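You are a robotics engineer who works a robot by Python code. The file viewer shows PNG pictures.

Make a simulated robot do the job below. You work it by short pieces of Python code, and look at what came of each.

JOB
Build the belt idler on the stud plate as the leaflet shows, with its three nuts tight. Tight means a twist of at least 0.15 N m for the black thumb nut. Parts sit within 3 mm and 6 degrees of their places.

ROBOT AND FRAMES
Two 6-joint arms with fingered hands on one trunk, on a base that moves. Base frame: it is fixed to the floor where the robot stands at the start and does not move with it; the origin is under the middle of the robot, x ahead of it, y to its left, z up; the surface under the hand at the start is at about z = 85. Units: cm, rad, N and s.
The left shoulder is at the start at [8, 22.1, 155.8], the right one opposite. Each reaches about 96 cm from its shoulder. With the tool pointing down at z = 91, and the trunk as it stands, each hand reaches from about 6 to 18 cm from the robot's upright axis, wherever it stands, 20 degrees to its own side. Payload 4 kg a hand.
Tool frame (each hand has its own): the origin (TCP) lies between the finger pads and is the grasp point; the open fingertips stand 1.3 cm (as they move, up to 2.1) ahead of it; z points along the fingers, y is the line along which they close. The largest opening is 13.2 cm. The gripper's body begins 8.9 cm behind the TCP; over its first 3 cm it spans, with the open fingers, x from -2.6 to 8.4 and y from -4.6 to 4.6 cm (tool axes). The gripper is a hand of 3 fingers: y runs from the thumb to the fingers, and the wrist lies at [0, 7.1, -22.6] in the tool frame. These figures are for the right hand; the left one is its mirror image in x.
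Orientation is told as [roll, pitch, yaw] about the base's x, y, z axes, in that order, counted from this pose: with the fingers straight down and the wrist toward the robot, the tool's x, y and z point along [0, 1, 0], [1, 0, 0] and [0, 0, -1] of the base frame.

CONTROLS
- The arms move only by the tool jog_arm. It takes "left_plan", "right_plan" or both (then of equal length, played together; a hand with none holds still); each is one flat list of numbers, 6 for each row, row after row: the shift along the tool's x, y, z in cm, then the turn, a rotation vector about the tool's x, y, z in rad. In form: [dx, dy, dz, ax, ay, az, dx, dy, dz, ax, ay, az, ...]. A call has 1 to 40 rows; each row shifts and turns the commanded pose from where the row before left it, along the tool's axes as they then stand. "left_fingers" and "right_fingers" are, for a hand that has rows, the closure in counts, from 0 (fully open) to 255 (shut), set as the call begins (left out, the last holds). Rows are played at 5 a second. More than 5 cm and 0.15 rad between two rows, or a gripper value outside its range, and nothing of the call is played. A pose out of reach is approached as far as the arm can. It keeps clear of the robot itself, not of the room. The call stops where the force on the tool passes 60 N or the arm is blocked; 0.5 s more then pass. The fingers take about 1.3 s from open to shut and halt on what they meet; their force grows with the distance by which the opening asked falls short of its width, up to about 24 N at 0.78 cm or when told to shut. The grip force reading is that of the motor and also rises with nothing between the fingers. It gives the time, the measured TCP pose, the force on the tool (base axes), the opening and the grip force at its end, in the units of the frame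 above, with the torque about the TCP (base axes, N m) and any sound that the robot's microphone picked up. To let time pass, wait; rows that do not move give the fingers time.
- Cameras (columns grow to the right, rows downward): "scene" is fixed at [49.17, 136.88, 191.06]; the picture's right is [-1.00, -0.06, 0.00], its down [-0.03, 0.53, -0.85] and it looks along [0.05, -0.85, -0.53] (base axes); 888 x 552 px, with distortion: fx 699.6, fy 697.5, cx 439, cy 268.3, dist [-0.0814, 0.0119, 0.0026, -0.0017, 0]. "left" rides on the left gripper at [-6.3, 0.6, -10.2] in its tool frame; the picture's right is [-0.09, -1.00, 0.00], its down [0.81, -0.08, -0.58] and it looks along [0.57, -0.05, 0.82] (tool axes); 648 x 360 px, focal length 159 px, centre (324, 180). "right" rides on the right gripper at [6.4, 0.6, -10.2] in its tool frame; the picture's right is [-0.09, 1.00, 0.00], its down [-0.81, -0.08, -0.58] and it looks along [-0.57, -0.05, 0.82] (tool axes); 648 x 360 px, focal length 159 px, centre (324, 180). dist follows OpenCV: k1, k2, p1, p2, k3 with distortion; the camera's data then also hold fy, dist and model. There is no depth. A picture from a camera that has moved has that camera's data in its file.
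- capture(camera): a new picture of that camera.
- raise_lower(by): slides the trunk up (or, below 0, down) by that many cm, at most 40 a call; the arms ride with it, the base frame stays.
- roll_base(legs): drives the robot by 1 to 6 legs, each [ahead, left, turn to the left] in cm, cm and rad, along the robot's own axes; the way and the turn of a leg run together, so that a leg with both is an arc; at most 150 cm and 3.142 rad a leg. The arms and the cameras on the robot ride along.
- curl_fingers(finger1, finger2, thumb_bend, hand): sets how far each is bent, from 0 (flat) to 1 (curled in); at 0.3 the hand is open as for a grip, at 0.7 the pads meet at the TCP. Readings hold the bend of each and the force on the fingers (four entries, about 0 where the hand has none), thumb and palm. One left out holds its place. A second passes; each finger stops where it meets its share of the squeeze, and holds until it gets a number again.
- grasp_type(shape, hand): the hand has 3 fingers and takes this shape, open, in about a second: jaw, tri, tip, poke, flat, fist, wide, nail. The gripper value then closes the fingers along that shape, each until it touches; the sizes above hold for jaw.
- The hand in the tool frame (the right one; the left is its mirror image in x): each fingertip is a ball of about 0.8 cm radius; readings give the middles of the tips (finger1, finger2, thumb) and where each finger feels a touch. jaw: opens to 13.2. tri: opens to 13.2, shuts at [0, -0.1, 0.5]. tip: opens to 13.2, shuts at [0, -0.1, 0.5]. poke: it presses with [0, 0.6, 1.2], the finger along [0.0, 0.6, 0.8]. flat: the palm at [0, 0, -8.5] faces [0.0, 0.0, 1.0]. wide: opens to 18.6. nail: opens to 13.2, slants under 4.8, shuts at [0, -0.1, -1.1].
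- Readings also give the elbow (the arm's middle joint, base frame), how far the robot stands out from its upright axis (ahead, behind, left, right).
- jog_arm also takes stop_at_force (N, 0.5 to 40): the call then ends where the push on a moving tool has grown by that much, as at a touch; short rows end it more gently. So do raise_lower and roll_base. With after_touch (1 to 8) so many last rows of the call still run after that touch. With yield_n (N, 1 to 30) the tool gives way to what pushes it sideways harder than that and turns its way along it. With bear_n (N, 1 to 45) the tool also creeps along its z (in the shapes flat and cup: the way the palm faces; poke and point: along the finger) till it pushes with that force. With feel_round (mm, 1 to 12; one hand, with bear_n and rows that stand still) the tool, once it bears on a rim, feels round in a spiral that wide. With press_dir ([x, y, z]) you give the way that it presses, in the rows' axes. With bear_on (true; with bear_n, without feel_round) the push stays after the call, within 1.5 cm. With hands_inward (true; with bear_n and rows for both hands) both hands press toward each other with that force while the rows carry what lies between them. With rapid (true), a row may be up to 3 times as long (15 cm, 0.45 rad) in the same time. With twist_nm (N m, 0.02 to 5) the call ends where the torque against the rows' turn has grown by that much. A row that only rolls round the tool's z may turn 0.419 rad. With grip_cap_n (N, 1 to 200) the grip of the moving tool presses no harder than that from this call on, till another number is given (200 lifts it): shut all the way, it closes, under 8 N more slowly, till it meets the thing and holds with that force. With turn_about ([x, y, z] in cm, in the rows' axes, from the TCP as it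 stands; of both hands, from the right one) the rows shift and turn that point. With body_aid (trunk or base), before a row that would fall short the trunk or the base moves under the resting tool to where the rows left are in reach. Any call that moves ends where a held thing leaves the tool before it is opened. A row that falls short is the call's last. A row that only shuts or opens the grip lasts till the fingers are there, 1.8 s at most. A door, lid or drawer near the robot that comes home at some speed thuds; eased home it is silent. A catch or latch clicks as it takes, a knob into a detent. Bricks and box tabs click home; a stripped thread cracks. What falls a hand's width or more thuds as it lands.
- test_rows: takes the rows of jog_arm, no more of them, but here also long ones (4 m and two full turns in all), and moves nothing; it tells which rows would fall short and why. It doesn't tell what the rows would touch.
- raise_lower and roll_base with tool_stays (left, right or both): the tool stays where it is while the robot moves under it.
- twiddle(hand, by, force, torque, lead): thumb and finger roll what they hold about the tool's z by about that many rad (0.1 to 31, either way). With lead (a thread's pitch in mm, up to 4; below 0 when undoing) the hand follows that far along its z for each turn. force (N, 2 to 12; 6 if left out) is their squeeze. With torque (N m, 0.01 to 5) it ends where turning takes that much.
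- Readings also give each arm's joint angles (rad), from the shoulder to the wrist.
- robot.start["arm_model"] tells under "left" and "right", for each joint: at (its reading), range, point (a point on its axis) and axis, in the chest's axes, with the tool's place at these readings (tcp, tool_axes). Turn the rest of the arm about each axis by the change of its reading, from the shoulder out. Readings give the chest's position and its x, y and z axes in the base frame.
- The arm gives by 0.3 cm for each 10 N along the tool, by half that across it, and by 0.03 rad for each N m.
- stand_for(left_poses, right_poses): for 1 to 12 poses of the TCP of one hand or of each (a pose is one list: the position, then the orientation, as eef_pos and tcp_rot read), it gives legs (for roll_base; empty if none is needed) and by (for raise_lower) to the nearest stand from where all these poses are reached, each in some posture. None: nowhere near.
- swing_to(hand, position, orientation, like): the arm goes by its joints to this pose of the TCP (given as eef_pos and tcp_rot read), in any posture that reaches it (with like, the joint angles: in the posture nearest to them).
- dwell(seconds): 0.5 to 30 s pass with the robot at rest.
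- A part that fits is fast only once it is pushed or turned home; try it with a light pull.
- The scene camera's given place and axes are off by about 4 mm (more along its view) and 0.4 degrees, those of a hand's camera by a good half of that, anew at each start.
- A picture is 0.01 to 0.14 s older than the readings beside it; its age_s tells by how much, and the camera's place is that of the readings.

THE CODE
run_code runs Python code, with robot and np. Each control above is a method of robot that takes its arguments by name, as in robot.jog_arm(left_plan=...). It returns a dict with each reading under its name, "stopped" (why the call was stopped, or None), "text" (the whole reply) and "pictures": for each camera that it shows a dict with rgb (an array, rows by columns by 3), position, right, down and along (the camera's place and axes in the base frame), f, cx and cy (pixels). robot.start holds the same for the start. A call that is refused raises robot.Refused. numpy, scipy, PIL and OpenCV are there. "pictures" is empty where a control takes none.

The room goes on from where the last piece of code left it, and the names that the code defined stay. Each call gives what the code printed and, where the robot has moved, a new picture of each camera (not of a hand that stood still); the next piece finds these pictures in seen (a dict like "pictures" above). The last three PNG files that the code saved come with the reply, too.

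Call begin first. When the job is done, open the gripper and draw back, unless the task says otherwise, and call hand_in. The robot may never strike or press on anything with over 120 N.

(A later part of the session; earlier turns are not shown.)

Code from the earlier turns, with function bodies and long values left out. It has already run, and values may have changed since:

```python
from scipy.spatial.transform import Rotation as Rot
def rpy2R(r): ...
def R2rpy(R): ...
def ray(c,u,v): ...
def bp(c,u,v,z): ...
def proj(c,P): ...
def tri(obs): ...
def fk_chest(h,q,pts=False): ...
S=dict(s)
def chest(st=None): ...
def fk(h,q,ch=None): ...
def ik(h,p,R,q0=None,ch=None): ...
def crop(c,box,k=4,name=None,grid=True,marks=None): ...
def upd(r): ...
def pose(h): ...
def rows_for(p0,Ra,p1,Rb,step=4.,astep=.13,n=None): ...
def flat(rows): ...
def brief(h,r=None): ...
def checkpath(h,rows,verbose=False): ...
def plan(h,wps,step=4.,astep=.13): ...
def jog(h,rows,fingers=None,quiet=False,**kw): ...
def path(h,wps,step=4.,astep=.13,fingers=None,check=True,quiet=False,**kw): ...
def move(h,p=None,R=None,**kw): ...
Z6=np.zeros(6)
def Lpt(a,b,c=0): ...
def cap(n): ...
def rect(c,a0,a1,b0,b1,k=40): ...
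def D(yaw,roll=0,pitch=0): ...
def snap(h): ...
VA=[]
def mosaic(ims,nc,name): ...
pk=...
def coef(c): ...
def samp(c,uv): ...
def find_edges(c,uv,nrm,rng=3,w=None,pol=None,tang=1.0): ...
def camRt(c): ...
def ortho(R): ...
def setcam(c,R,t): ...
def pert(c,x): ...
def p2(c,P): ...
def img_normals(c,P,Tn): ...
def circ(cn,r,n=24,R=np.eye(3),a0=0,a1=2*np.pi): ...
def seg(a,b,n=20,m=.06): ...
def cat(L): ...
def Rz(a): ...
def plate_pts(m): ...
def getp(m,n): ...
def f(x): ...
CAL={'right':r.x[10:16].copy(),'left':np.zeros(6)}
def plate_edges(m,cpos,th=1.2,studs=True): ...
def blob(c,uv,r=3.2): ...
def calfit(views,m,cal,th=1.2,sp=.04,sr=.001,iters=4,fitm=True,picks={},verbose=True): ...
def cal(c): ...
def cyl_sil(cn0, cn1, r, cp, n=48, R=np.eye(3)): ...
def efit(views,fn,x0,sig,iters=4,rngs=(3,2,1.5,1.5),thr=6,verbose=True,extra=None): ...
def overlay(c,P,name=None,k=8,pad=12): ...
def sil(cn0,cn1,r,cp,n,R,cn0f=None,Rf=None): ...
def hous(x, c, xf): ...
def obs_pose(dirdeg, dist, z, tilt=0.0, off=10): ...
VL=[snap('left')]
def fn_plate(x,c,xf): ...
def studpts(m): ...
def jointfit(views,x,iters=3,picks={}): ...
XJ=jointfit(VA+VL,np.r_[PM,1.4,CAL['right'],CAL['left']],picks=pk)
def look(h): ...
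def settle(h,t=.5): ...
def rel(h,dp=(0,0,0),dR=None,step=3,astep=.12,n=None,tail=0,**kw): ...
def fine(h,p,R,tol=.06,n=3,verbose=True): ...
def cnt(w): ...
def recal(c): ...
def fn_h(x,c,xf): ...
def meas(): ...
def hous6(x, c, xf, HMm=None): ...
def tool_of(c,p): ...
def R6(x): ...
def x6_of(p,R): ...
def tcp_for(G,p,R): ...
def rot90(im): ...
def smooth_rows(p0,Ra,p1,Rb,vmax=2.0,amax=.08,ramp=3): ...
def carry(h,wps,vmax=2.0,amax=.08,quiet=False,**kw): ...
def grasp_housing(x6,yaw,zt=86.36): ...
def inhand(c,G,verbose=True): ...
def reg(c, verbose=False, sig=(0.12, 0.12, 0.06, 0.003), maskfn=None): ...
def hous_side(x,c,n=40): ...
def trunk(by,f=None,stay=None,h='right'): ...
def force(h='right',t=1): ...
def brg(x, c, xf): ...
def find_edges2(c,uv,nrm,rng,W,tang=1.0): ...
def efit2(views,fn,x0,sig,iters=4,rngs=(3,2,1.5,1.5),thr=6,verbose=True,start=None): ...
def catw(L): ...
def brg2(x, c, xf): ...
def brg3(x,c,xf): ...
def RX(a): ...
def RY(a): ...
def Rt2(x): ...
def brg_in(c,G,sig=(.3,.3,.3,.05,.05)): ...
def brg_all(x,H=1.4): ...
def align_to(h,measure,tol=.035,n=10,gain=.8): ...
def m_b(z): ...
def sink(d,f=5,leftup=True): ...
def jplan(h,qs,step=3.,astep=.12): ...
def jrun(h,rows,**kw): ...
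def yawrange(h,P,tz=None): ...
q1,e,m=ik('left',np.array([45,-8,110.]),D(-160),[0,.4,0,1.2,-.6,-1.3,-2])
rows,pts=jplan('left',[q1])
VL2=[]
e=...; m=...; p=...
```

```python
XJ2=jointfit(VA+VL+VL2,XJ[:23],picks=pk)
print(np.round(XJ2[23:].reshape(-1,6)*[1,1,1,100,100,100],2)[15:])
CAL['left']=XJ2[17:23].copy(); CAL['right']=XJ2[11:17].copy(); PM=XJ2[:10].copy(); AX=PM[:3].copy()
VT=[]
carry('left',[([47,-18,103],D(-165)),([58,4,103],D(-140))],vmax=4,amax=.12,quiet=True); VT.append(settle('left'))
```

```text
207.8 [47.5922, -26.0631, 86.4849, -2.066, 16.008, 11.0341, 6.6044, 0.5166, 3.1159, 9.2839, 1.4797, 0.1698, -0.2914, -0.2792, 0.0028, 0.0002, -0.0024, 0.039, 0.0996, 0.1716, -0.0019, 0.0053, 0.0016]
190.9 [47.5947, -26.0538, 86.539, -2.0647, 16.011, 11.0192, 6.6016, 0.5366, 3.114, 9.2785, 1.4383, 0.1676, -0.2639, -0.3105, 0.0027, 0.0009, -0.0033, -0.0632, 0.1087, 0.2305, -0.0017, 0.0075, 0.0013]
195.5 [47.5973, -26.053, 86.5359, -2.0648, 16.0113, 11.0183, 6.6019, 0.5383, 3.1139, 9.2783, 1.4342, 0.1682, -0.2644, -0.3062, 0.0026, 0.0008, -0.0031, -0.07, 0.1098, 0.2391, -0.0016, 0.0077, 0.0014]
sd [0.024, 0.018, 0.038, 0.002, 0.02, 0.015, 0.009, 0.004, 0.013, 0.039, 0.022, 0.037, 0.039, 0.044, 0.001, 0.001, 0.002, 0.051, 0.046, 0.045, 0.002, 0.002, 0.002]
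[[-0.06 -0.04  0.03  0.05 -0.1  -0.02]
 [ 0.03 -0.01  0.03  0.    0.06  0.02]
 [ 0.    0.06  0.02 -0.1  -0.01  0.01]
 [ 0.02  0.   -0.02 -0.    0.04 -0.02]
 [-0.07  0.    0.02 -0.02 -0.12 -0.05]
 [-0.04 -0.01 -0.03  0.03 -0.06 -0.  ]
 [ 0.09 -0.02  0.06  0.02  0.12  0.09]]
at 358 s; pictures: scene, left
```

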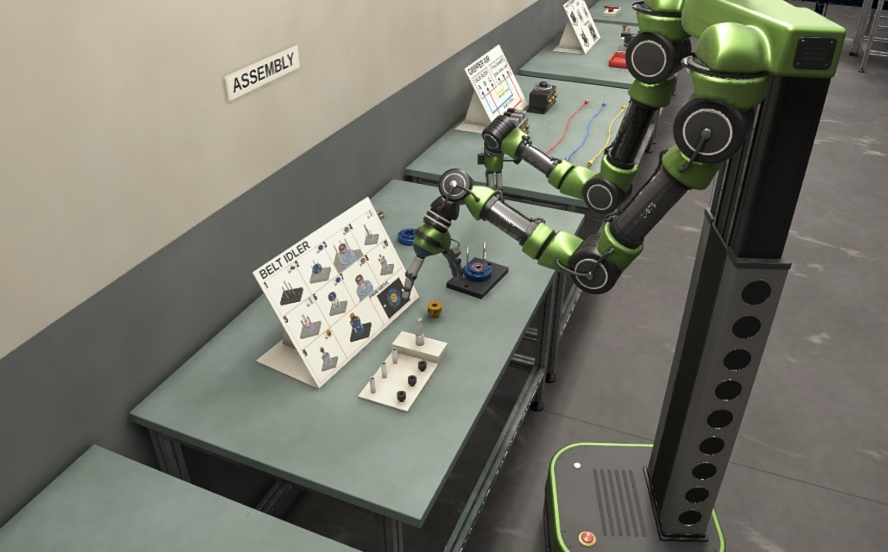

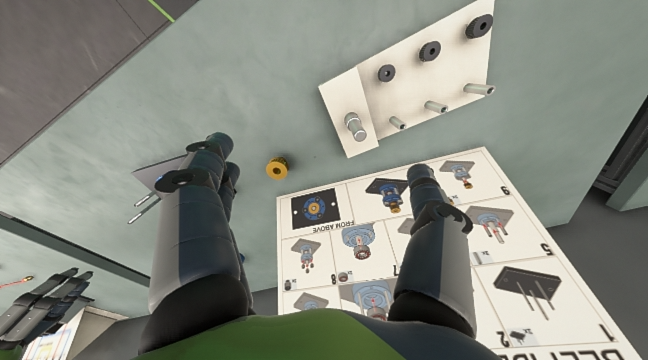

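```python
ZT=85.03
for p,yaw in (([56,4,100],-115),([60,6,100],-160),([62,14,97],-115),([66,21,95],-120),([62,22,95],-150)):
    e,m,q=checkpath('left',plan('left',[(p,D(yaw))]))
    if e>.1 or m<.03: print('skip',p,yaw,e,m); continue
    if p[2]<99 and pose('left')[0][2]>99: move('left',[p[0],p[1]+3,100],D(yaw),quiet=True); p=[p[0],p[1]+4,p[2]]
    move('left',p,D(yaw),quiet=True); VT.append(settle('left'))
mosaic([crop(c,(200,20,500,240),2) for c in VT[1:]],3,'a.png')
```

```text
at 369 s; pictures: scene, left, a.png
```

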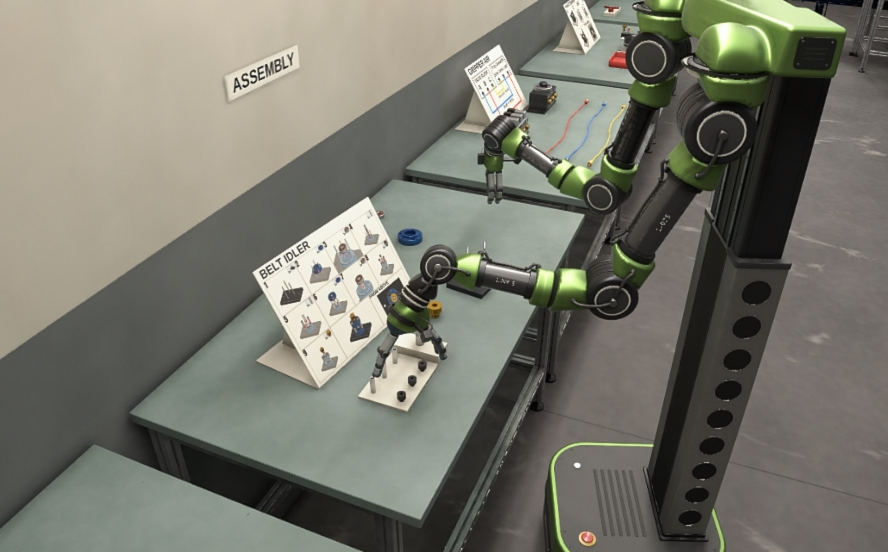

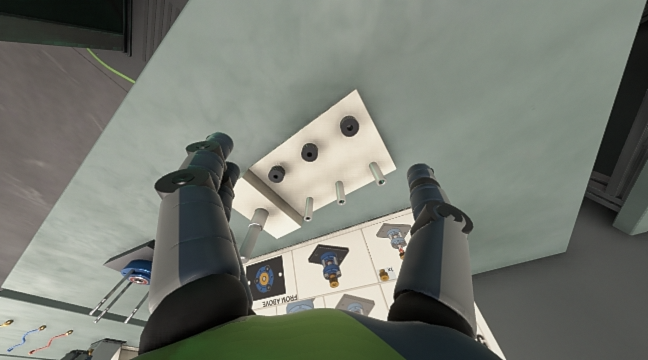

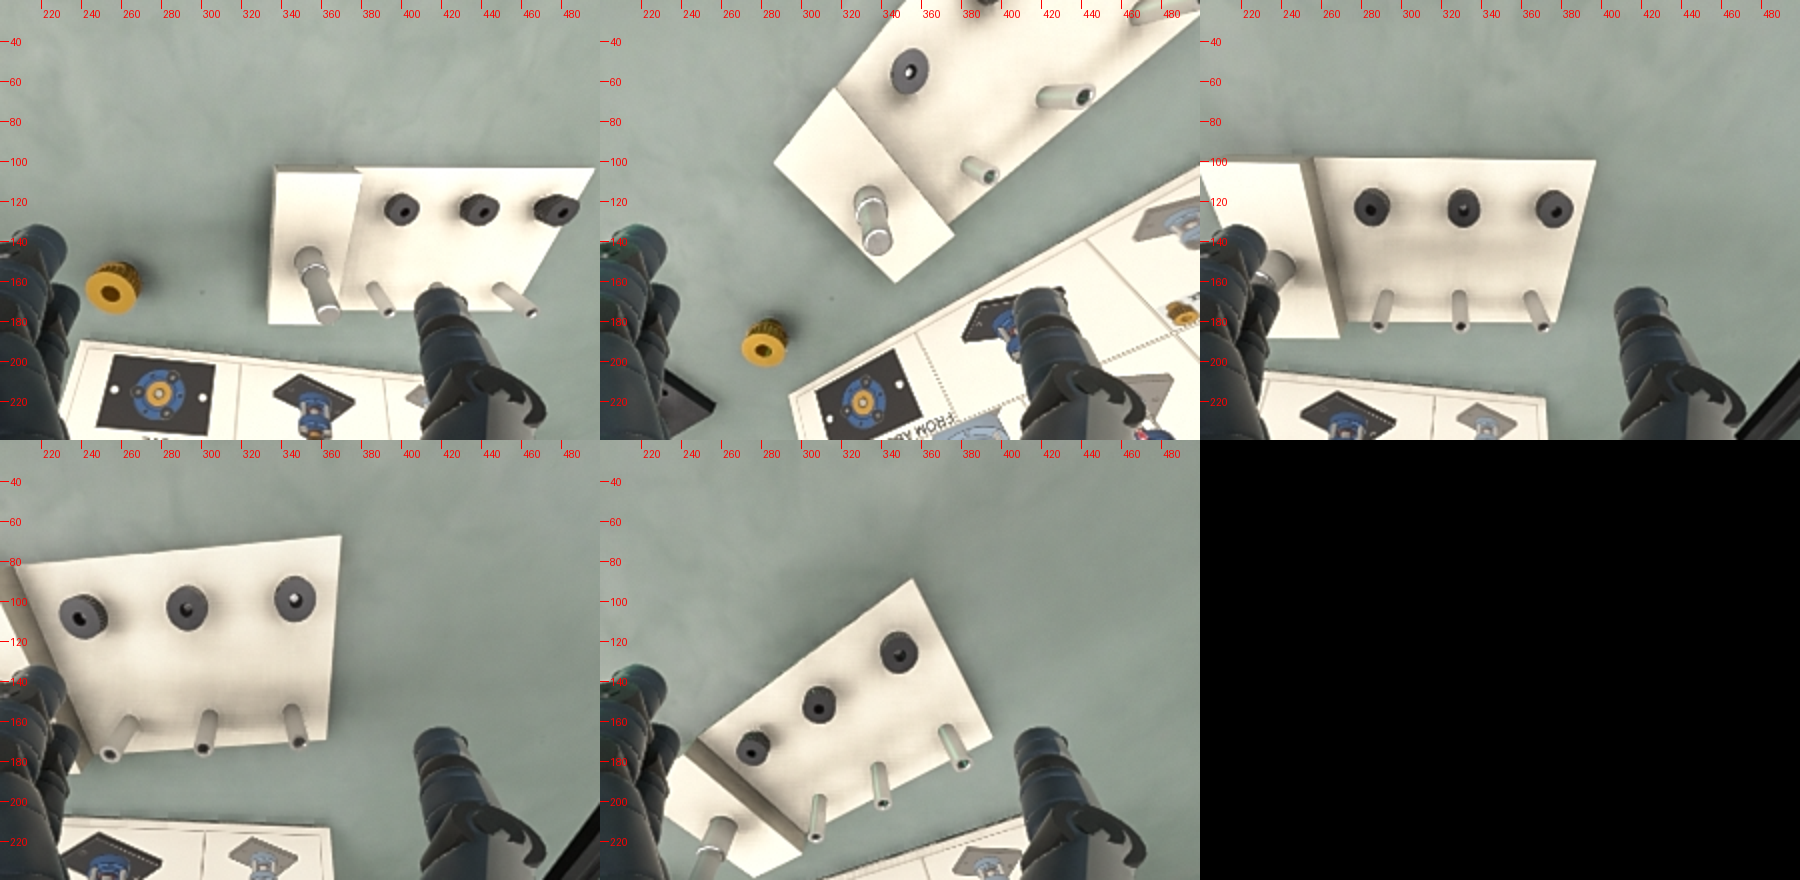

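```python
crop(VT[1],(325,95,500,195),9,'a.png')
crop(VT[2],(300,20,460,165),8,'b.png')
crop(VT[5],(230,105,400,270),7,'c.png')
```

```text
at 369 s; pictures: a.png, b.png, c.png
```

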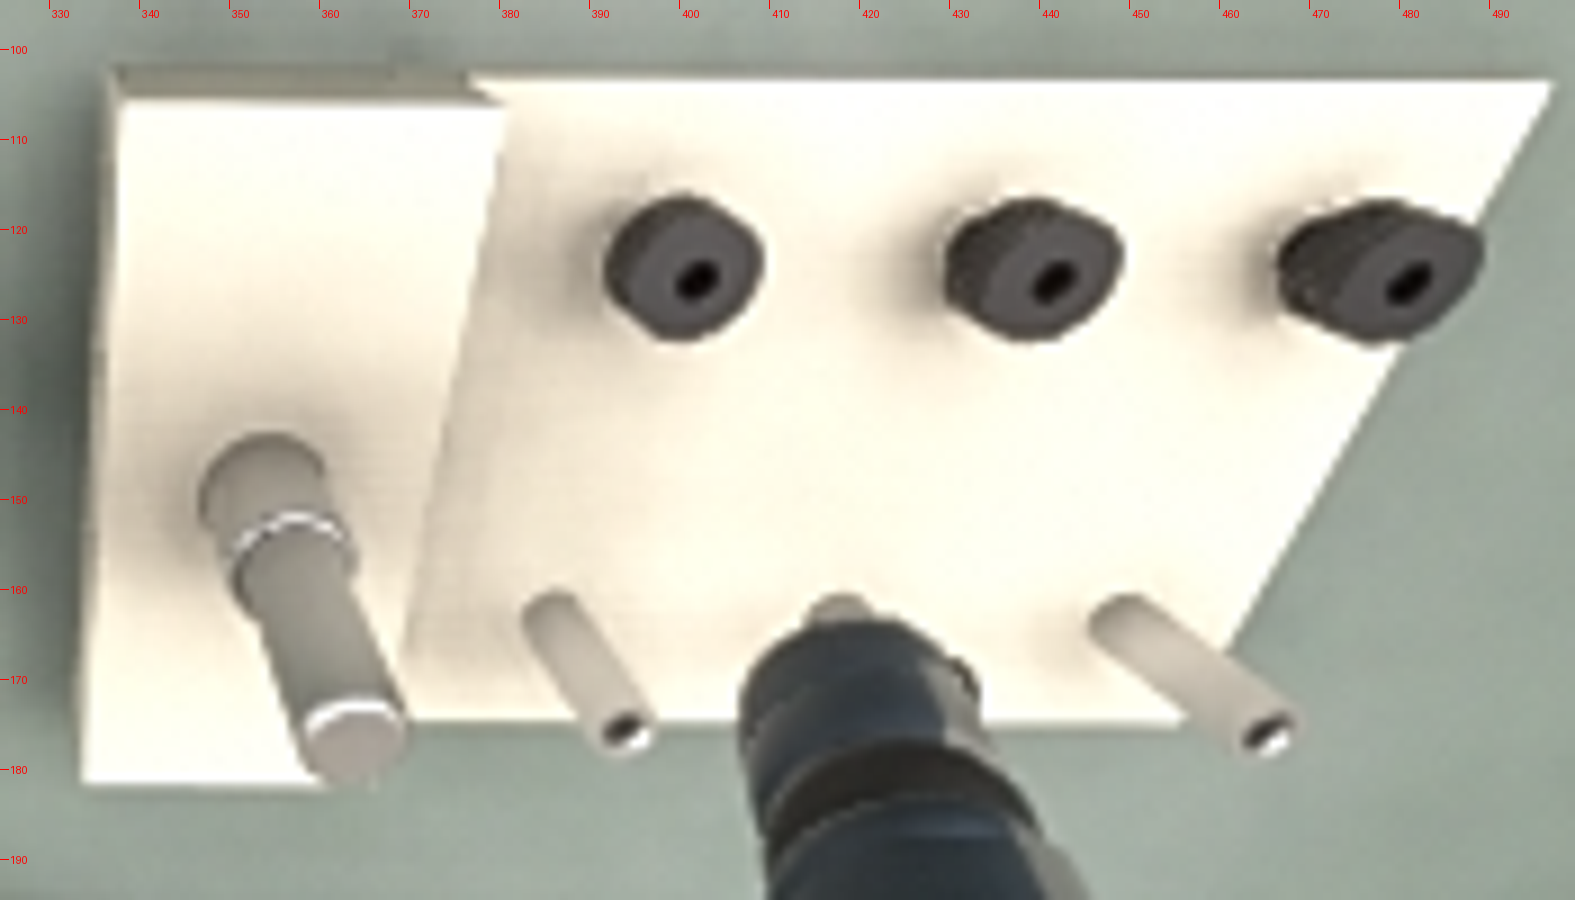

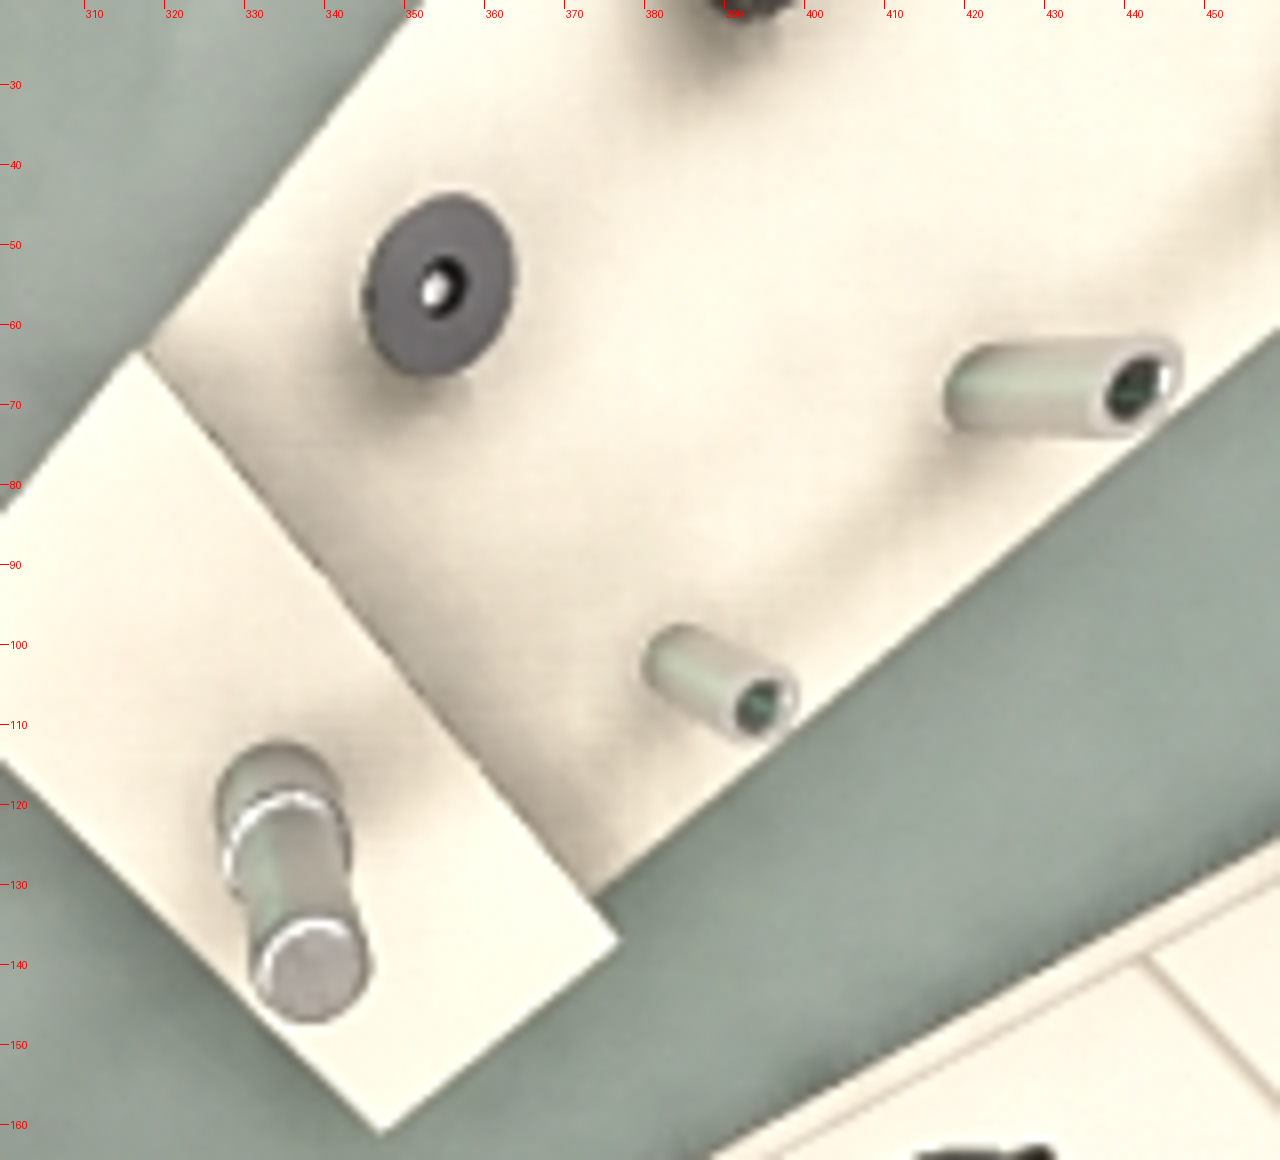

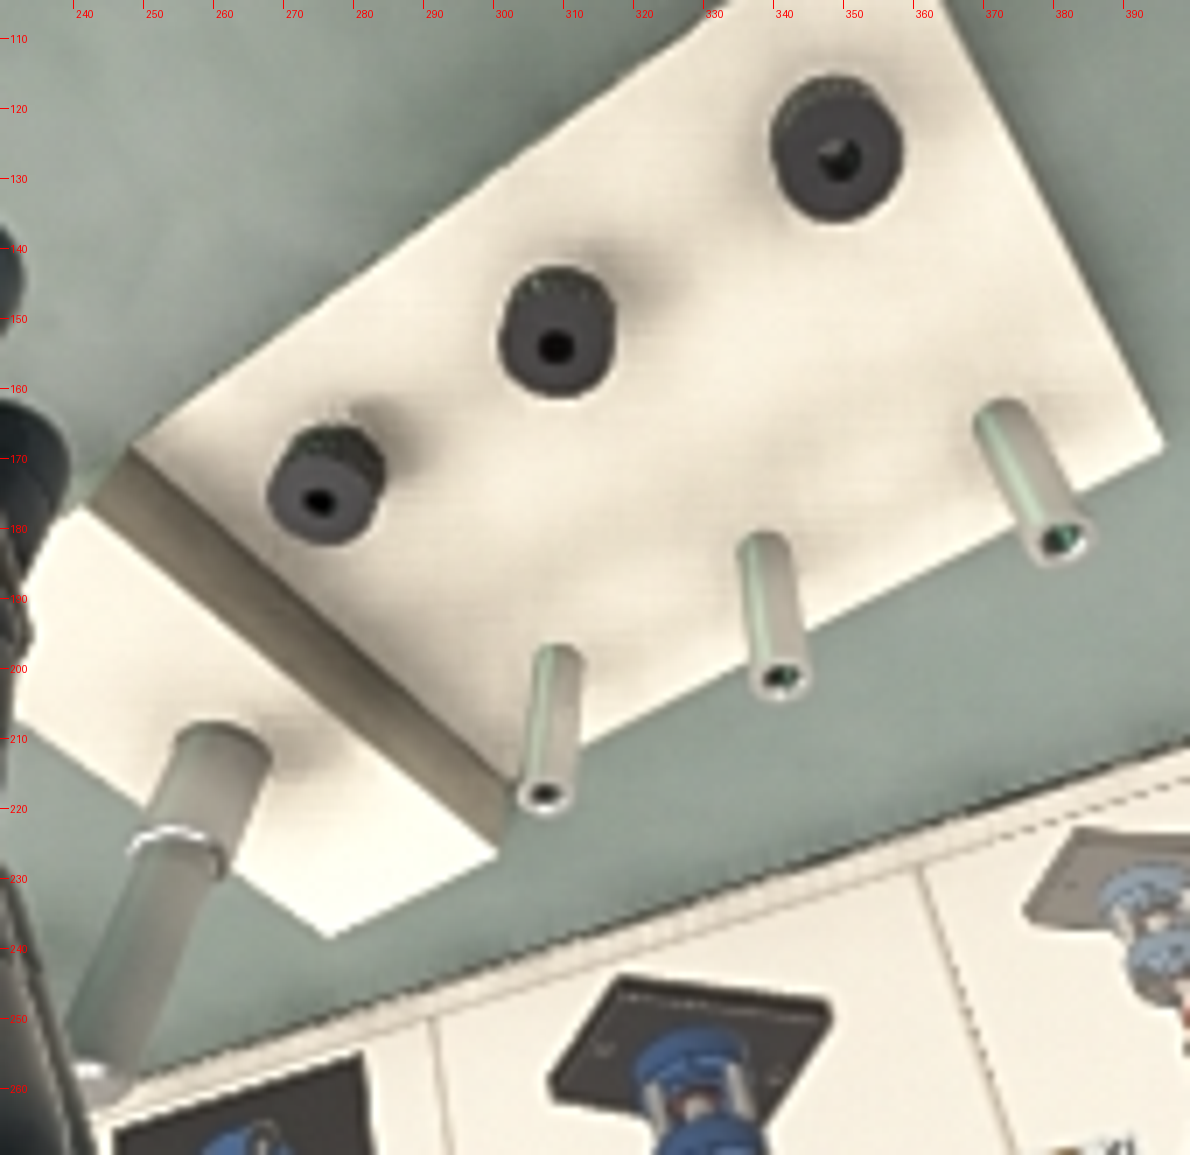

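```python
def U(x0,y0,k): return lambda X,Y:(X/k+x0-.5,Y/k+y0-.5)
a=U(325,95,9);b=U(300,20,8);cc=U(230,105,7)
obsT=dict(
shaft=[(VT[1],*a(356,742)),(VT[2],*b(311,968)),(VT[5],*cc(98,1082))],
n1=[(VT[1],*a(698,280)),(VT[2],*b(444,287)),(VT[5],*cc(319,502))],
n2=[(VT[1],*a(1053,282)),(VT[5],*cc(556,347))],
n3=[(VT[1],*a(1409,284)),(VT[5],*cc(840,160))],
sp1=[(VT[1],*a(624,729)),(VT[2],*b(759,707)),(VT[5],*cc(545,795))],
sp2=[(VT[2],*b(1136,388)),(VT[5],*cc(781,677))],
sp3=[(VT[1],*a(1268,732)),(VT[5],*cc(1061,539))],
blk=[(VT[1],*a(400,785)),(VT[2],*b(620,938)),(VT[5],*cc(498,854))][1:],
tray=[(VT[1],*a(470,76)),(VT[2],*b(148,348)),(VT[5],*cc(133,446))],
traycorner=[(VT[1],*a(1555,80)),(VT[5],356,88.5)])
TP={}
for k,v in obsT.items():
    p,e=tri(v); TP[k]=p; print(k,p,np.round(e,2))
sx,sy,sz=TP['shaft']
def rings(x,y,L,n=20): return np.vstack([circ([x,y,z],r,n)[0] for z,r in L])
marks=np.vstack([rings(sx,sy,[(sz,.75),(sz-4.6,.95),(TP['blk'][2],.95)]),rings(*TP['sp1'][:2],[(TP['sp1'][2],.5),(TP['tray'][2],.5)],12),rings(*TP['n1'][:2],[(TP['n1'][2],1.0),(TP['n1'][2]-1.2,1.0)],16)])
mosaic([crop(VT[5],(230,155,330,270),8,marks=p2(VT[5],marks)),crop(VT[1],(335,105,425,195),9,marks=p2(VT[1],marks))],2,'a.png')
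```

```text
shaft [61.31  6.93 95.12] [0.06 0.1  0.06]
n1 [60.05 14.08 87.78] [0.05 0.08 0.06]
n2 [61.91 19.3  87.8 ] [0.02 0.02]
n3 [63.78 24.48 87.85] [0.02 0.02]
sp1 [66.65 11.67 89.74] [0.04 0.07 0.05]
sp2 [68.6  16.85 89.66] [0.06 0.06]
sp3 [70.35 22.1  89.84] [0.03 0.03]
blk [67.78  7.52 87.93] [0.04 0.04]
tray [56.57 11.69 85.73] [0.06 0.07 0.01]
traycorner [62.28 27.68 85.8 ] [0.03 0.03]
at 369 s; pictures: a.png
```

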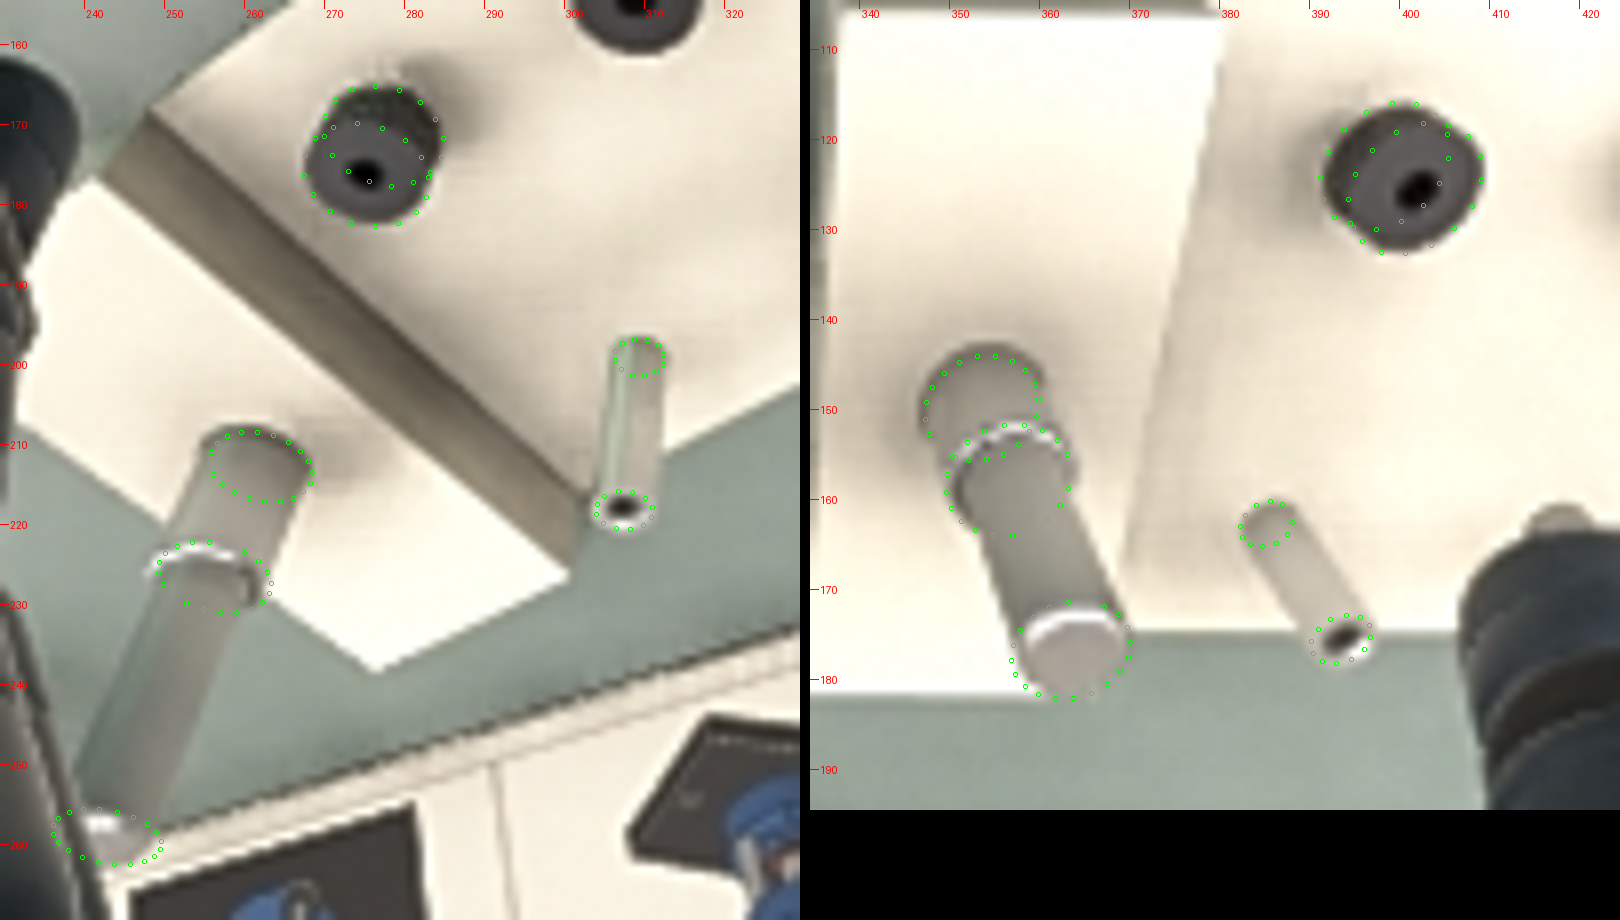

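```python
def obs_pose_r(dirdeg,dist,z,tilt=0.,off=12,ctr=None):
    ctr=AX if ctr is None else ctr
    a=np.radians(dirdeg); cp=np.array([ctr[0]+dist*np.cos(a),ctr[1]+dist*np.sin(a),z])
    R=rpy2R([0,-np.pi/2+tilt,a+np.pi+np.radians(off)])
    return cp-R@[6.3,.6,-10.2],R
for d in (195,210,225,240,255,270):
    for tilt in (.12,):
        p,R=obs_pose_r(d,21,96.5,tilt)
        q,e,m=ik('right',p,R,[.8,-.2,0,1.8,-0.5,-1.0,1]); pp,RR,Pj=fk_chest('right',q,True)
        print(d,tilt,p,q,round(e,1),round(m,2),'wrist',p+R@[0,7.1,-22.6],'elbow',chest()[0]+Pj[3])
print(S['right_joint angles'],S['chest position'])
```

```text
195 0.12 [ 39.13 -32.54  94.68] [ 1.03 -0.36  0.    1.77  0.76 -1.41 -1.63] 0.0 0.6 wrist [ 19.9  -42.34 104.44] elbow [  3.01 -13.85 113.56]
210 0.12 [ 41.1  -34.51  94.68] [ 1.   -0.14  0.    1.59  0.74 -1.59 -1.77] 0.0 0.41 wrist [ 25.06 -48.95 104.44] elbow [  7.07 -20.77 112.34]
225 0.12 [ 43.51 -35.9   94.68] [ 0.93  0.07  0.    1.36  0.7  -1.7  -1.92] 0.0 0.3 wrist [ 31.75 -54.01 104.44] elbow [ 11.82 -27.31 112.88]
240 0.12 [ 46.2  -36.62  94.68] [ 0.84  0.29  0.    1.07  0.65 -1.75 -2.1 ] 0.0 0.25 wrist [ 39.53 -57.15 104.44] elbow [ 17.68 -32.91 115.25]
255 0.12 [ 48.98 -36.63  94.68] [ 0.73  0.57  0.    0.63  0.56 -1.71 -2.32] 0.0 0.3 wrist [ 47.85 -58.18 104.44] elbow [ 25.26 -37.77 120.45]
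270 0.12 [ 51.67 -35.91  94.68] [ 0.7   0.87  0.    0.01  0.74 -1.38  3.02] 13.9 -0.02 wrist [ 56.16 -57.02 104.44] elbow [ 31.76 -42.12 128.8 ]
[0.59, 0.113, 0.0, 1.805, -0.489, -1.41, -2.382] [0.39, -0.08, 149.96]
at 369 s; pictures: none, as the robot has not moved
```

```python
pO,RO=obs_pose_r(222,23,96.5,.12)
q1,e,m=ik('right',pO+[-2,-4,8],RO,[.9,.07,0,1.4,0.7,-1.7,-1.9]); print(q1,e,m)
rows,pts=jplan('right',[q1])
for p,R in pts[::2]: print(p,R2rpy(R),'cam',p+R@[8,0,-10])
print(robot.test_rows(right_plan=flat(rows))['text'])
```

```text
[ 1.09  0.07  0.    1.59  0.72 -1.95 -1.85] 5.6736037073173705e-11 0.05317697586017833
[ 43.5  -51.05  97.41] [-0.05 -0.09  1.7 ] cam [ 35.24 -52.99 106.99]
[ 42.79 -48.87  95.83] [-0.11 -0.28  1.61] cam [ 33.81 -51.75 104.5 ]
[ 42.26 -46.7   95.15] [-0.17 -0.48  1.53] cam [ 32.56 -50.24 102.73]
[ 41.87 -44.72  95.32] [-0.2  -0.68  1.45] cam [ 31.49 -48.64 101.7 ]
[ 41.54 -43.06  96.26] [-0.22 -0.87  1.38] cam [ 30.53 -47.12 101.38]
[ 41.17 -41.83  97.86] [-0.22 -1.07  1.29] cam [ 29.61 -45.82 101.68]
[ 40.63 -41.11  99.99] [-0.19 -1.26  1.19] cam [ 28.64 -44.84 102.5 ]
[ 39.82 -40.89 102.51] [-0.   -1.45  0.94] cam [ 27.51 -44.22 103.71]
every row is in reach
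right fingertips at the last pose, as now bent (base frame): [[39.3, -39.5, 105.3], [41.3, -40.9, 105.4], [39.8, -40.9, 99.3]]
at 369 s; pictures: scene
```

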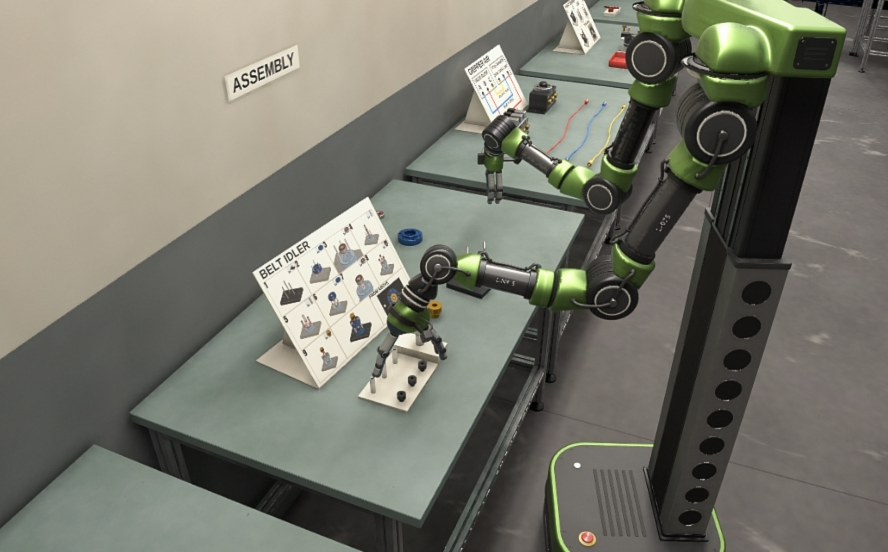

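```python
jrun('right',rows,fingers=225); carry('right',[(pO,RO)],vmax=2)
YSH=-140
Rg=D(YSH)@RX(-.05)
carry('left',[([62,20,100],D(-145)),([sx,sy,99],Rg)],vmax=3,quiet=True)
jog('left',[Z6]*2,fingers=cnt(3.6))
c=settle('left'); rel('left',np.array([sx,sy,97])-c['tp'],Rg@c['tR'].T); c=settle('left')
crop(c,(270,110,390,220),9,'a.png',marks=p2(c,rings(sx,sy,[(sz,.75),(sz-4.6,1.0),(87.9,1.0)])))
```

```text
right t 372.5 pos [ 39.91 -40.9  102.57] rot [-0.001, -1.451, 0.943] F [-0.4, -0.6, 0.2] M [-0.01, 0.01, -0.01] w 1.53 gf 0.0 stop None
right t 374.5 pos [ 41.54 -36.99  94.66] rot [0.019, -1.451, 0.925] F [0.1, 0.0, -0.1] M [0.01, 0.0, 0.02] w 1.53 gf 0.1 stop None
left t 380.3 pos [61.19  7.22 98.96] rot [-0.002, -0.052, -2.446] F [-0.3, -0.7, 0.4] M [0.0, 0.01, 0.0] w 3.59 gf 0.2 stop None
left t 381.6 pos [61.51  6.96 97.  ] rot [-0.003, -0.055, -2.439] F [0.3, 0.2, 0.4] M [-0.02, 0.01, -0.01] w 3.66 gf 0.1 stop None
at 382 s; pictures: scene, right, left, a.png
```

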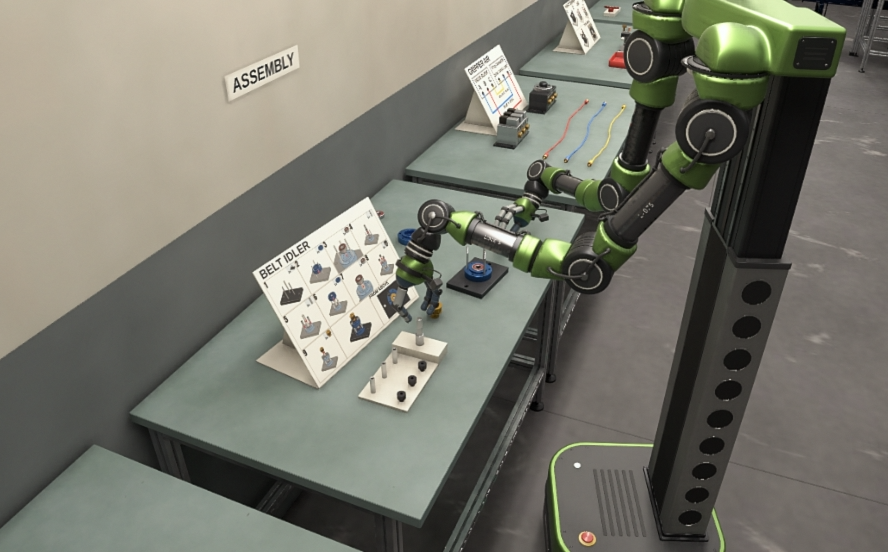

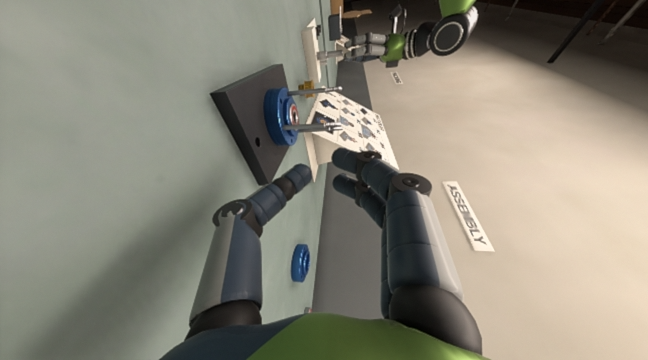

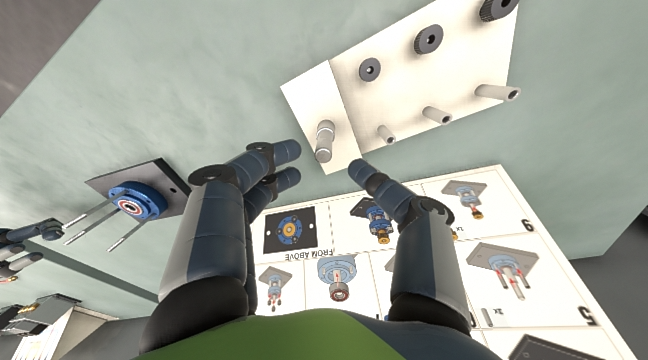

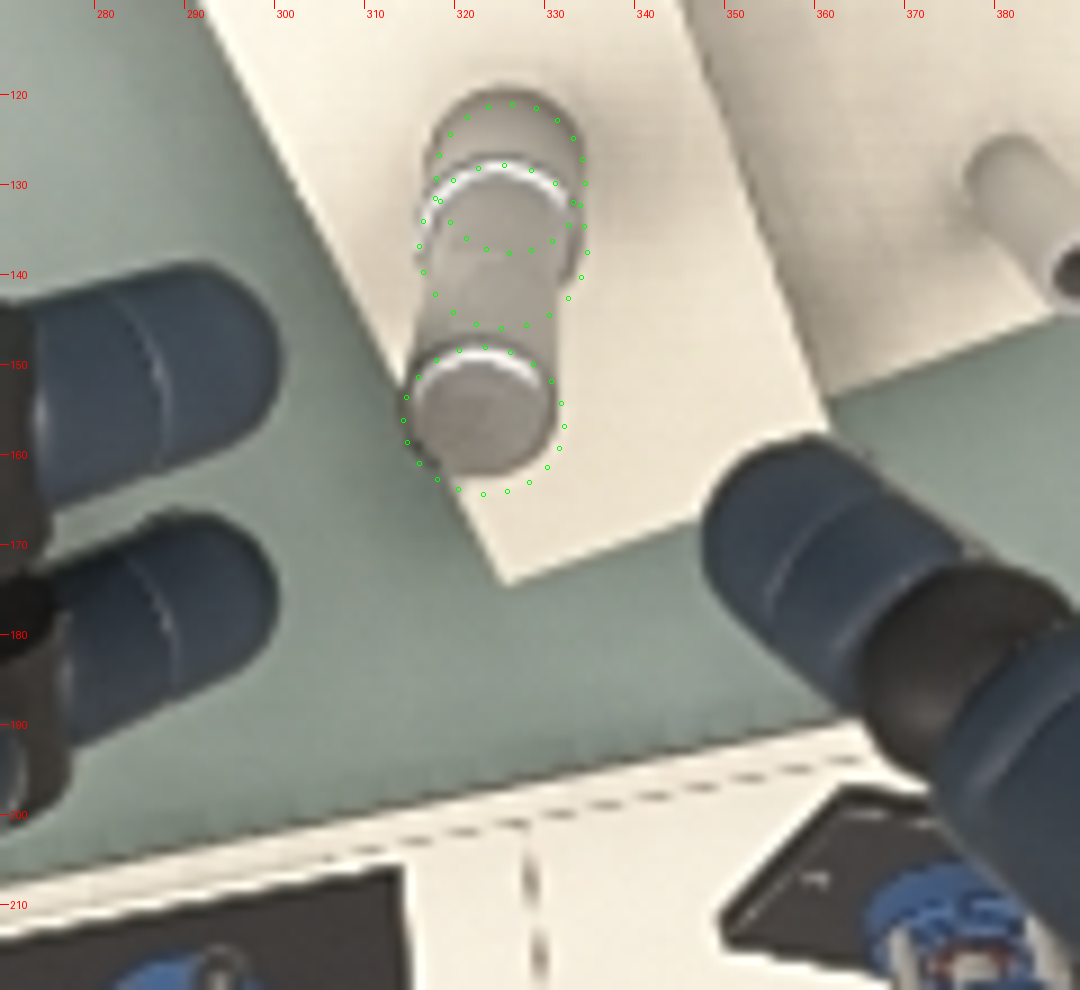

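```python
def cylm(x,xf,cp,parts):
    # x: top centre, tilt(2). parts: (kind,d0,d1,r); depth d counts down from the top
    o=np.array(x[:3]);R=Rt2(x);n=R[:,2]; of=np.array(xf[:3]); Rf=Rt2(xf); L=[]
    for k,d0,d1,r in parts:
        v=Rf.T@(cp-(of-Rf[:,2]*d0)); a=np.arctan2(v[1],v[0]); half=np.arccos(min(1,r/np.hypot(v[0],v[1])))
        if k=='side':
            for sg in (1,-1):
                u=R@[np.cos(a+sg*half),np.sin(a+sg*half),0]; L.append(seg(o-n*d0+r*u,o-n*d1+r*u,max(5,int((d1-d0)*5))))
        elif k=='far': L.append(circ(o-n*d0,r,14,R,a+half,a+2*np.pi-half))
        elif k=='near': L.append(circ(o-n*d0,r,12,R,a-half*.9,a+half*.9))
        elif k=='full': L.append(circ(o-n*d0,r,18,R))
    return cat(L)
def cylfit(views,x0,sig,parts,**kw):
    return efit(views,lambda x,c,xf: cylm(x,xf,c['position'],parts),x0,sig,**kw)
PS=[('far',.1,0,.75),('side',.3,3.6,.75),('side',5,6.8,1.0)]
xs=cylfit([c,VT[1],VT[2],VT[5]],[sx,sy,sz,0,0],[.3,.3,.3,.03,.03],PS)
xs1=cylfit([c],xs,[.3,.3,.02,.003,.003],PS)
overlay(c,cylm(xs1,xs1,c['position'],PS)[0],'a.png',k=14)
def center_on(h,x,parts,Rg,off,dz,n=6,tol=.07):
    # bring the tool so that the axis of x passes through 'off' (tool frame), dz below the top
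    for i in range(n):
        c=settle(h); x=cylfit([c],x,[.3,.3,.01,.002,.002],parts,verbose=False,iters=3)
        want=x[:3]-Rt2(x)[:,2]*dz-Rg@np.array(off); e=want-c['tp']; print('  err',e,np.round(x,3).tolist())
        if np.linalg.norm(e[:2])<tol and abs(e[2])<.1: break
        if i<n-1: rel(h,e,Rg@c['tR'].T,step=.7,quiet=True)
    return c,x
c,xs1=center_on('left',xs1,PS,Rg,[0,.22,.4],-2.0,n=2)
```

```text
fit [61.205, 6.942, 95.116, 0.003, 0.006] 
 sd [0.008, 0.009, 0.018, 0.003, 0.002] n 232 / 256 cost 110.7
fit [61.197, 6.968, 95.11, 0.004, 0.006] 
 sd [0.011, 0.015, 0.02, 0.003, 0.003] n 54 / 64 cost 23.8
  err [-0.05  0.17  0.42] [61.199, 6.968, 95.108, 0.005, 0.006]
  err [ 0.08 -0.03 -0.09] [61.344, 6.826, 95.108, 0.005, 0.006]
at 384 s; pictures: scene, left, a.png
```

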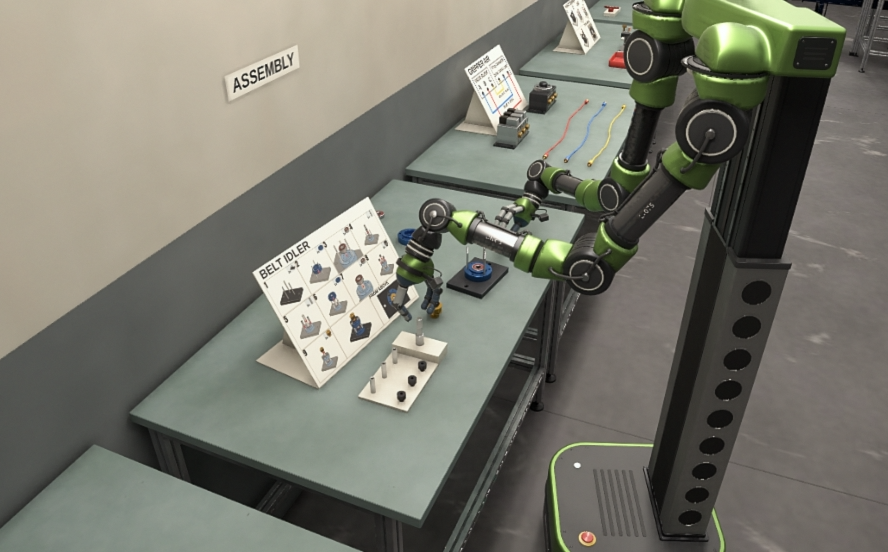

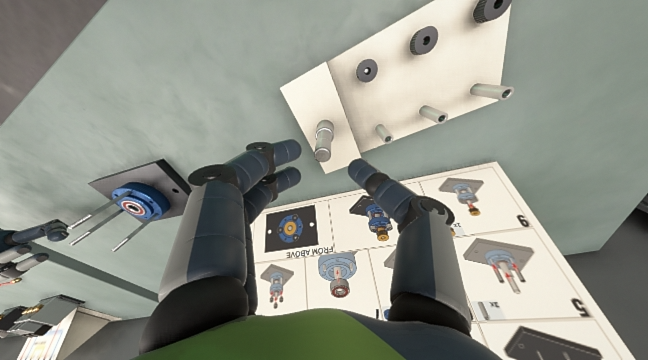

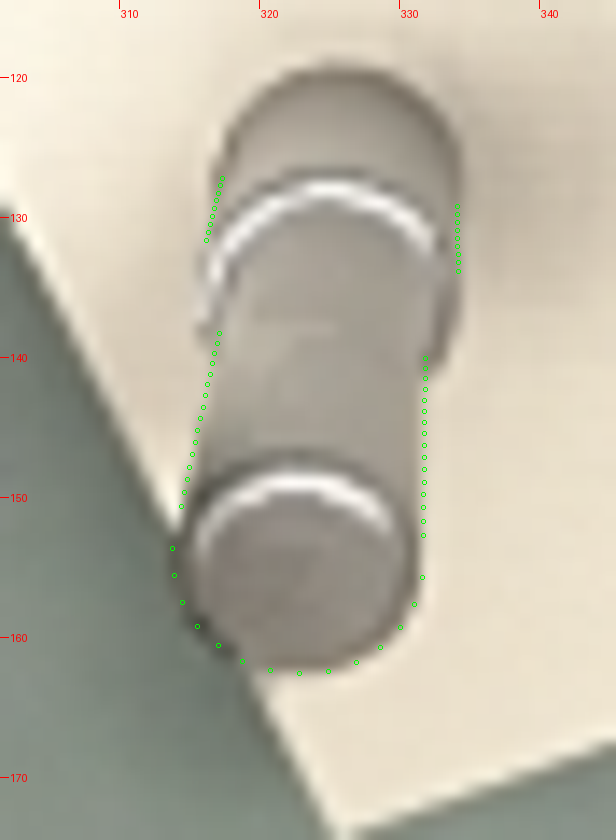

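```python
c,xs1=center_on('left',xs1,PS,Rg,[0,.22,.4],.8,n=6)
r=jog('left',[Z6]*6,fingers=255,grip_cap_n=200); print(S['left_finger forces'],S['left_touch'],S['left_fingertips']); force('left')
c1=look('left')
for d in (.5,1,1.5,1.5):
    r=trunk(d,8,h='left'); F=force('left')
    if r['stopped']: break
c2=look('left'); cR=look('right')
mosaic([crop(c1,(280,110,370,200),8),crop(c2,(280,110,370,200),8)],2,'a.png')
crop(cR,(290,15,390,85),12,grid=False).rotate(90,expand=True).save('b.png')
```

```text
err [ 0.06 -0.02 -2.88] [61.343, 6.821, 95.108, 0.006, 0.006]
  err [ 0.03  0.08 -0.05] [61.311, 6.866, 95.105, 0.005, 0.006]
  err [ 0.1  -0.18 -0.09] [61.268, 6.715, 95.108, 0.007, 0.005]
  err [-0.03  0.11  0.17] [61.303, 6.922, 95.105, 0.006, 0.005]
  err [-0.04 -0.07  0.09] [61.255, 6.958, 95.102, 0.006, 0.005]
  err [ 0.12 -0.05 -0.24] [61.173, 6.876, 95.102, 0.006, 0.006]
left t 393.7 pos [61.22  7.15 94.65] rot [0.008, -0.046, -2.451] F [-0.4, -0.5, 1.0] M [0.05, 0.01, 0.01] w 0.6 gf 22.2 stop None
[14.4, 7.6, 0.0, 0.0, 15.7, 0.0] [[-0.86, 0.97, 0.37], [0.64, 0.62, 0.29], [-0.1, -0.08, 0.32]] [[-1.13, 1.29, 0.56], [1.26, 0.61, 0.3], [0.08, -0.65, 0.28]]
   meanF [-0.7, 0.11, 0.2] M [0.04, 0.04, -0.02] fingers [17.8, 8.6, 0.1, 0.0, 18.3, 0.1] w 0.57
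left t 395.9 pos [61.32  7.02 95.16] rot [0.005, -0.047, -2.451] F [-0.9, 0.0, -2.3] M [0.01, 0.04, -0.01] w 0.56 gf 23.8 stop None
   meanF [-0.44, -0.02, -1.83] M [0.04, -0.01, 0.0] fingers [19.9, 9.3, 0.0, 0.0, 18.6, 0.0] w 0.5
left t 398.3 pos [61.28  7.07 96.2 ] rot [0.005, -0.048, -2.448] F [-0.7, -0.2, -1.9] M [0.02, 0.01, 0.01] w 0.47 gf 24.3 stop None
   meanF [-0.02, 0.0, -1.75] M [0.01, 0.02, 0.05] fingers [20.1, 9.6, 0.0, 0.0, 18.6, 0.0] w 0.48
left t 401.0 pos [61.43  7.02 97.64] rot [0.009, -0.044, -2.45] F [0.4, 0.4, -2.0] M [0.03, 0.0, -0.01] w 0.46 gf 24.2 stop None
   meanF [-0.27, -0.21, -1.89] M [0.0, 0.01, -0.02] fingers [22.2, 10.4, 0.0, 0.0, 19.3, 0.0] w 0.45
left t 403.7 pos [61.39  7.17 99.25] rot [0.009, -0.044, -2.45] F [-0.3, 0.0, -2.3] M [0.0, 0.01, 0.0] w 0.44 gf 23.9 stop None
   meanF [0.08, -0.18, -1.79] M [-0.01, 0.0, -0.01] fingers [22.7, 10.6, 0.1, 0.0, 19.2, 0.0] w 0.44
at 405 s; pictures: scene, right, left, a.png, b.png
```

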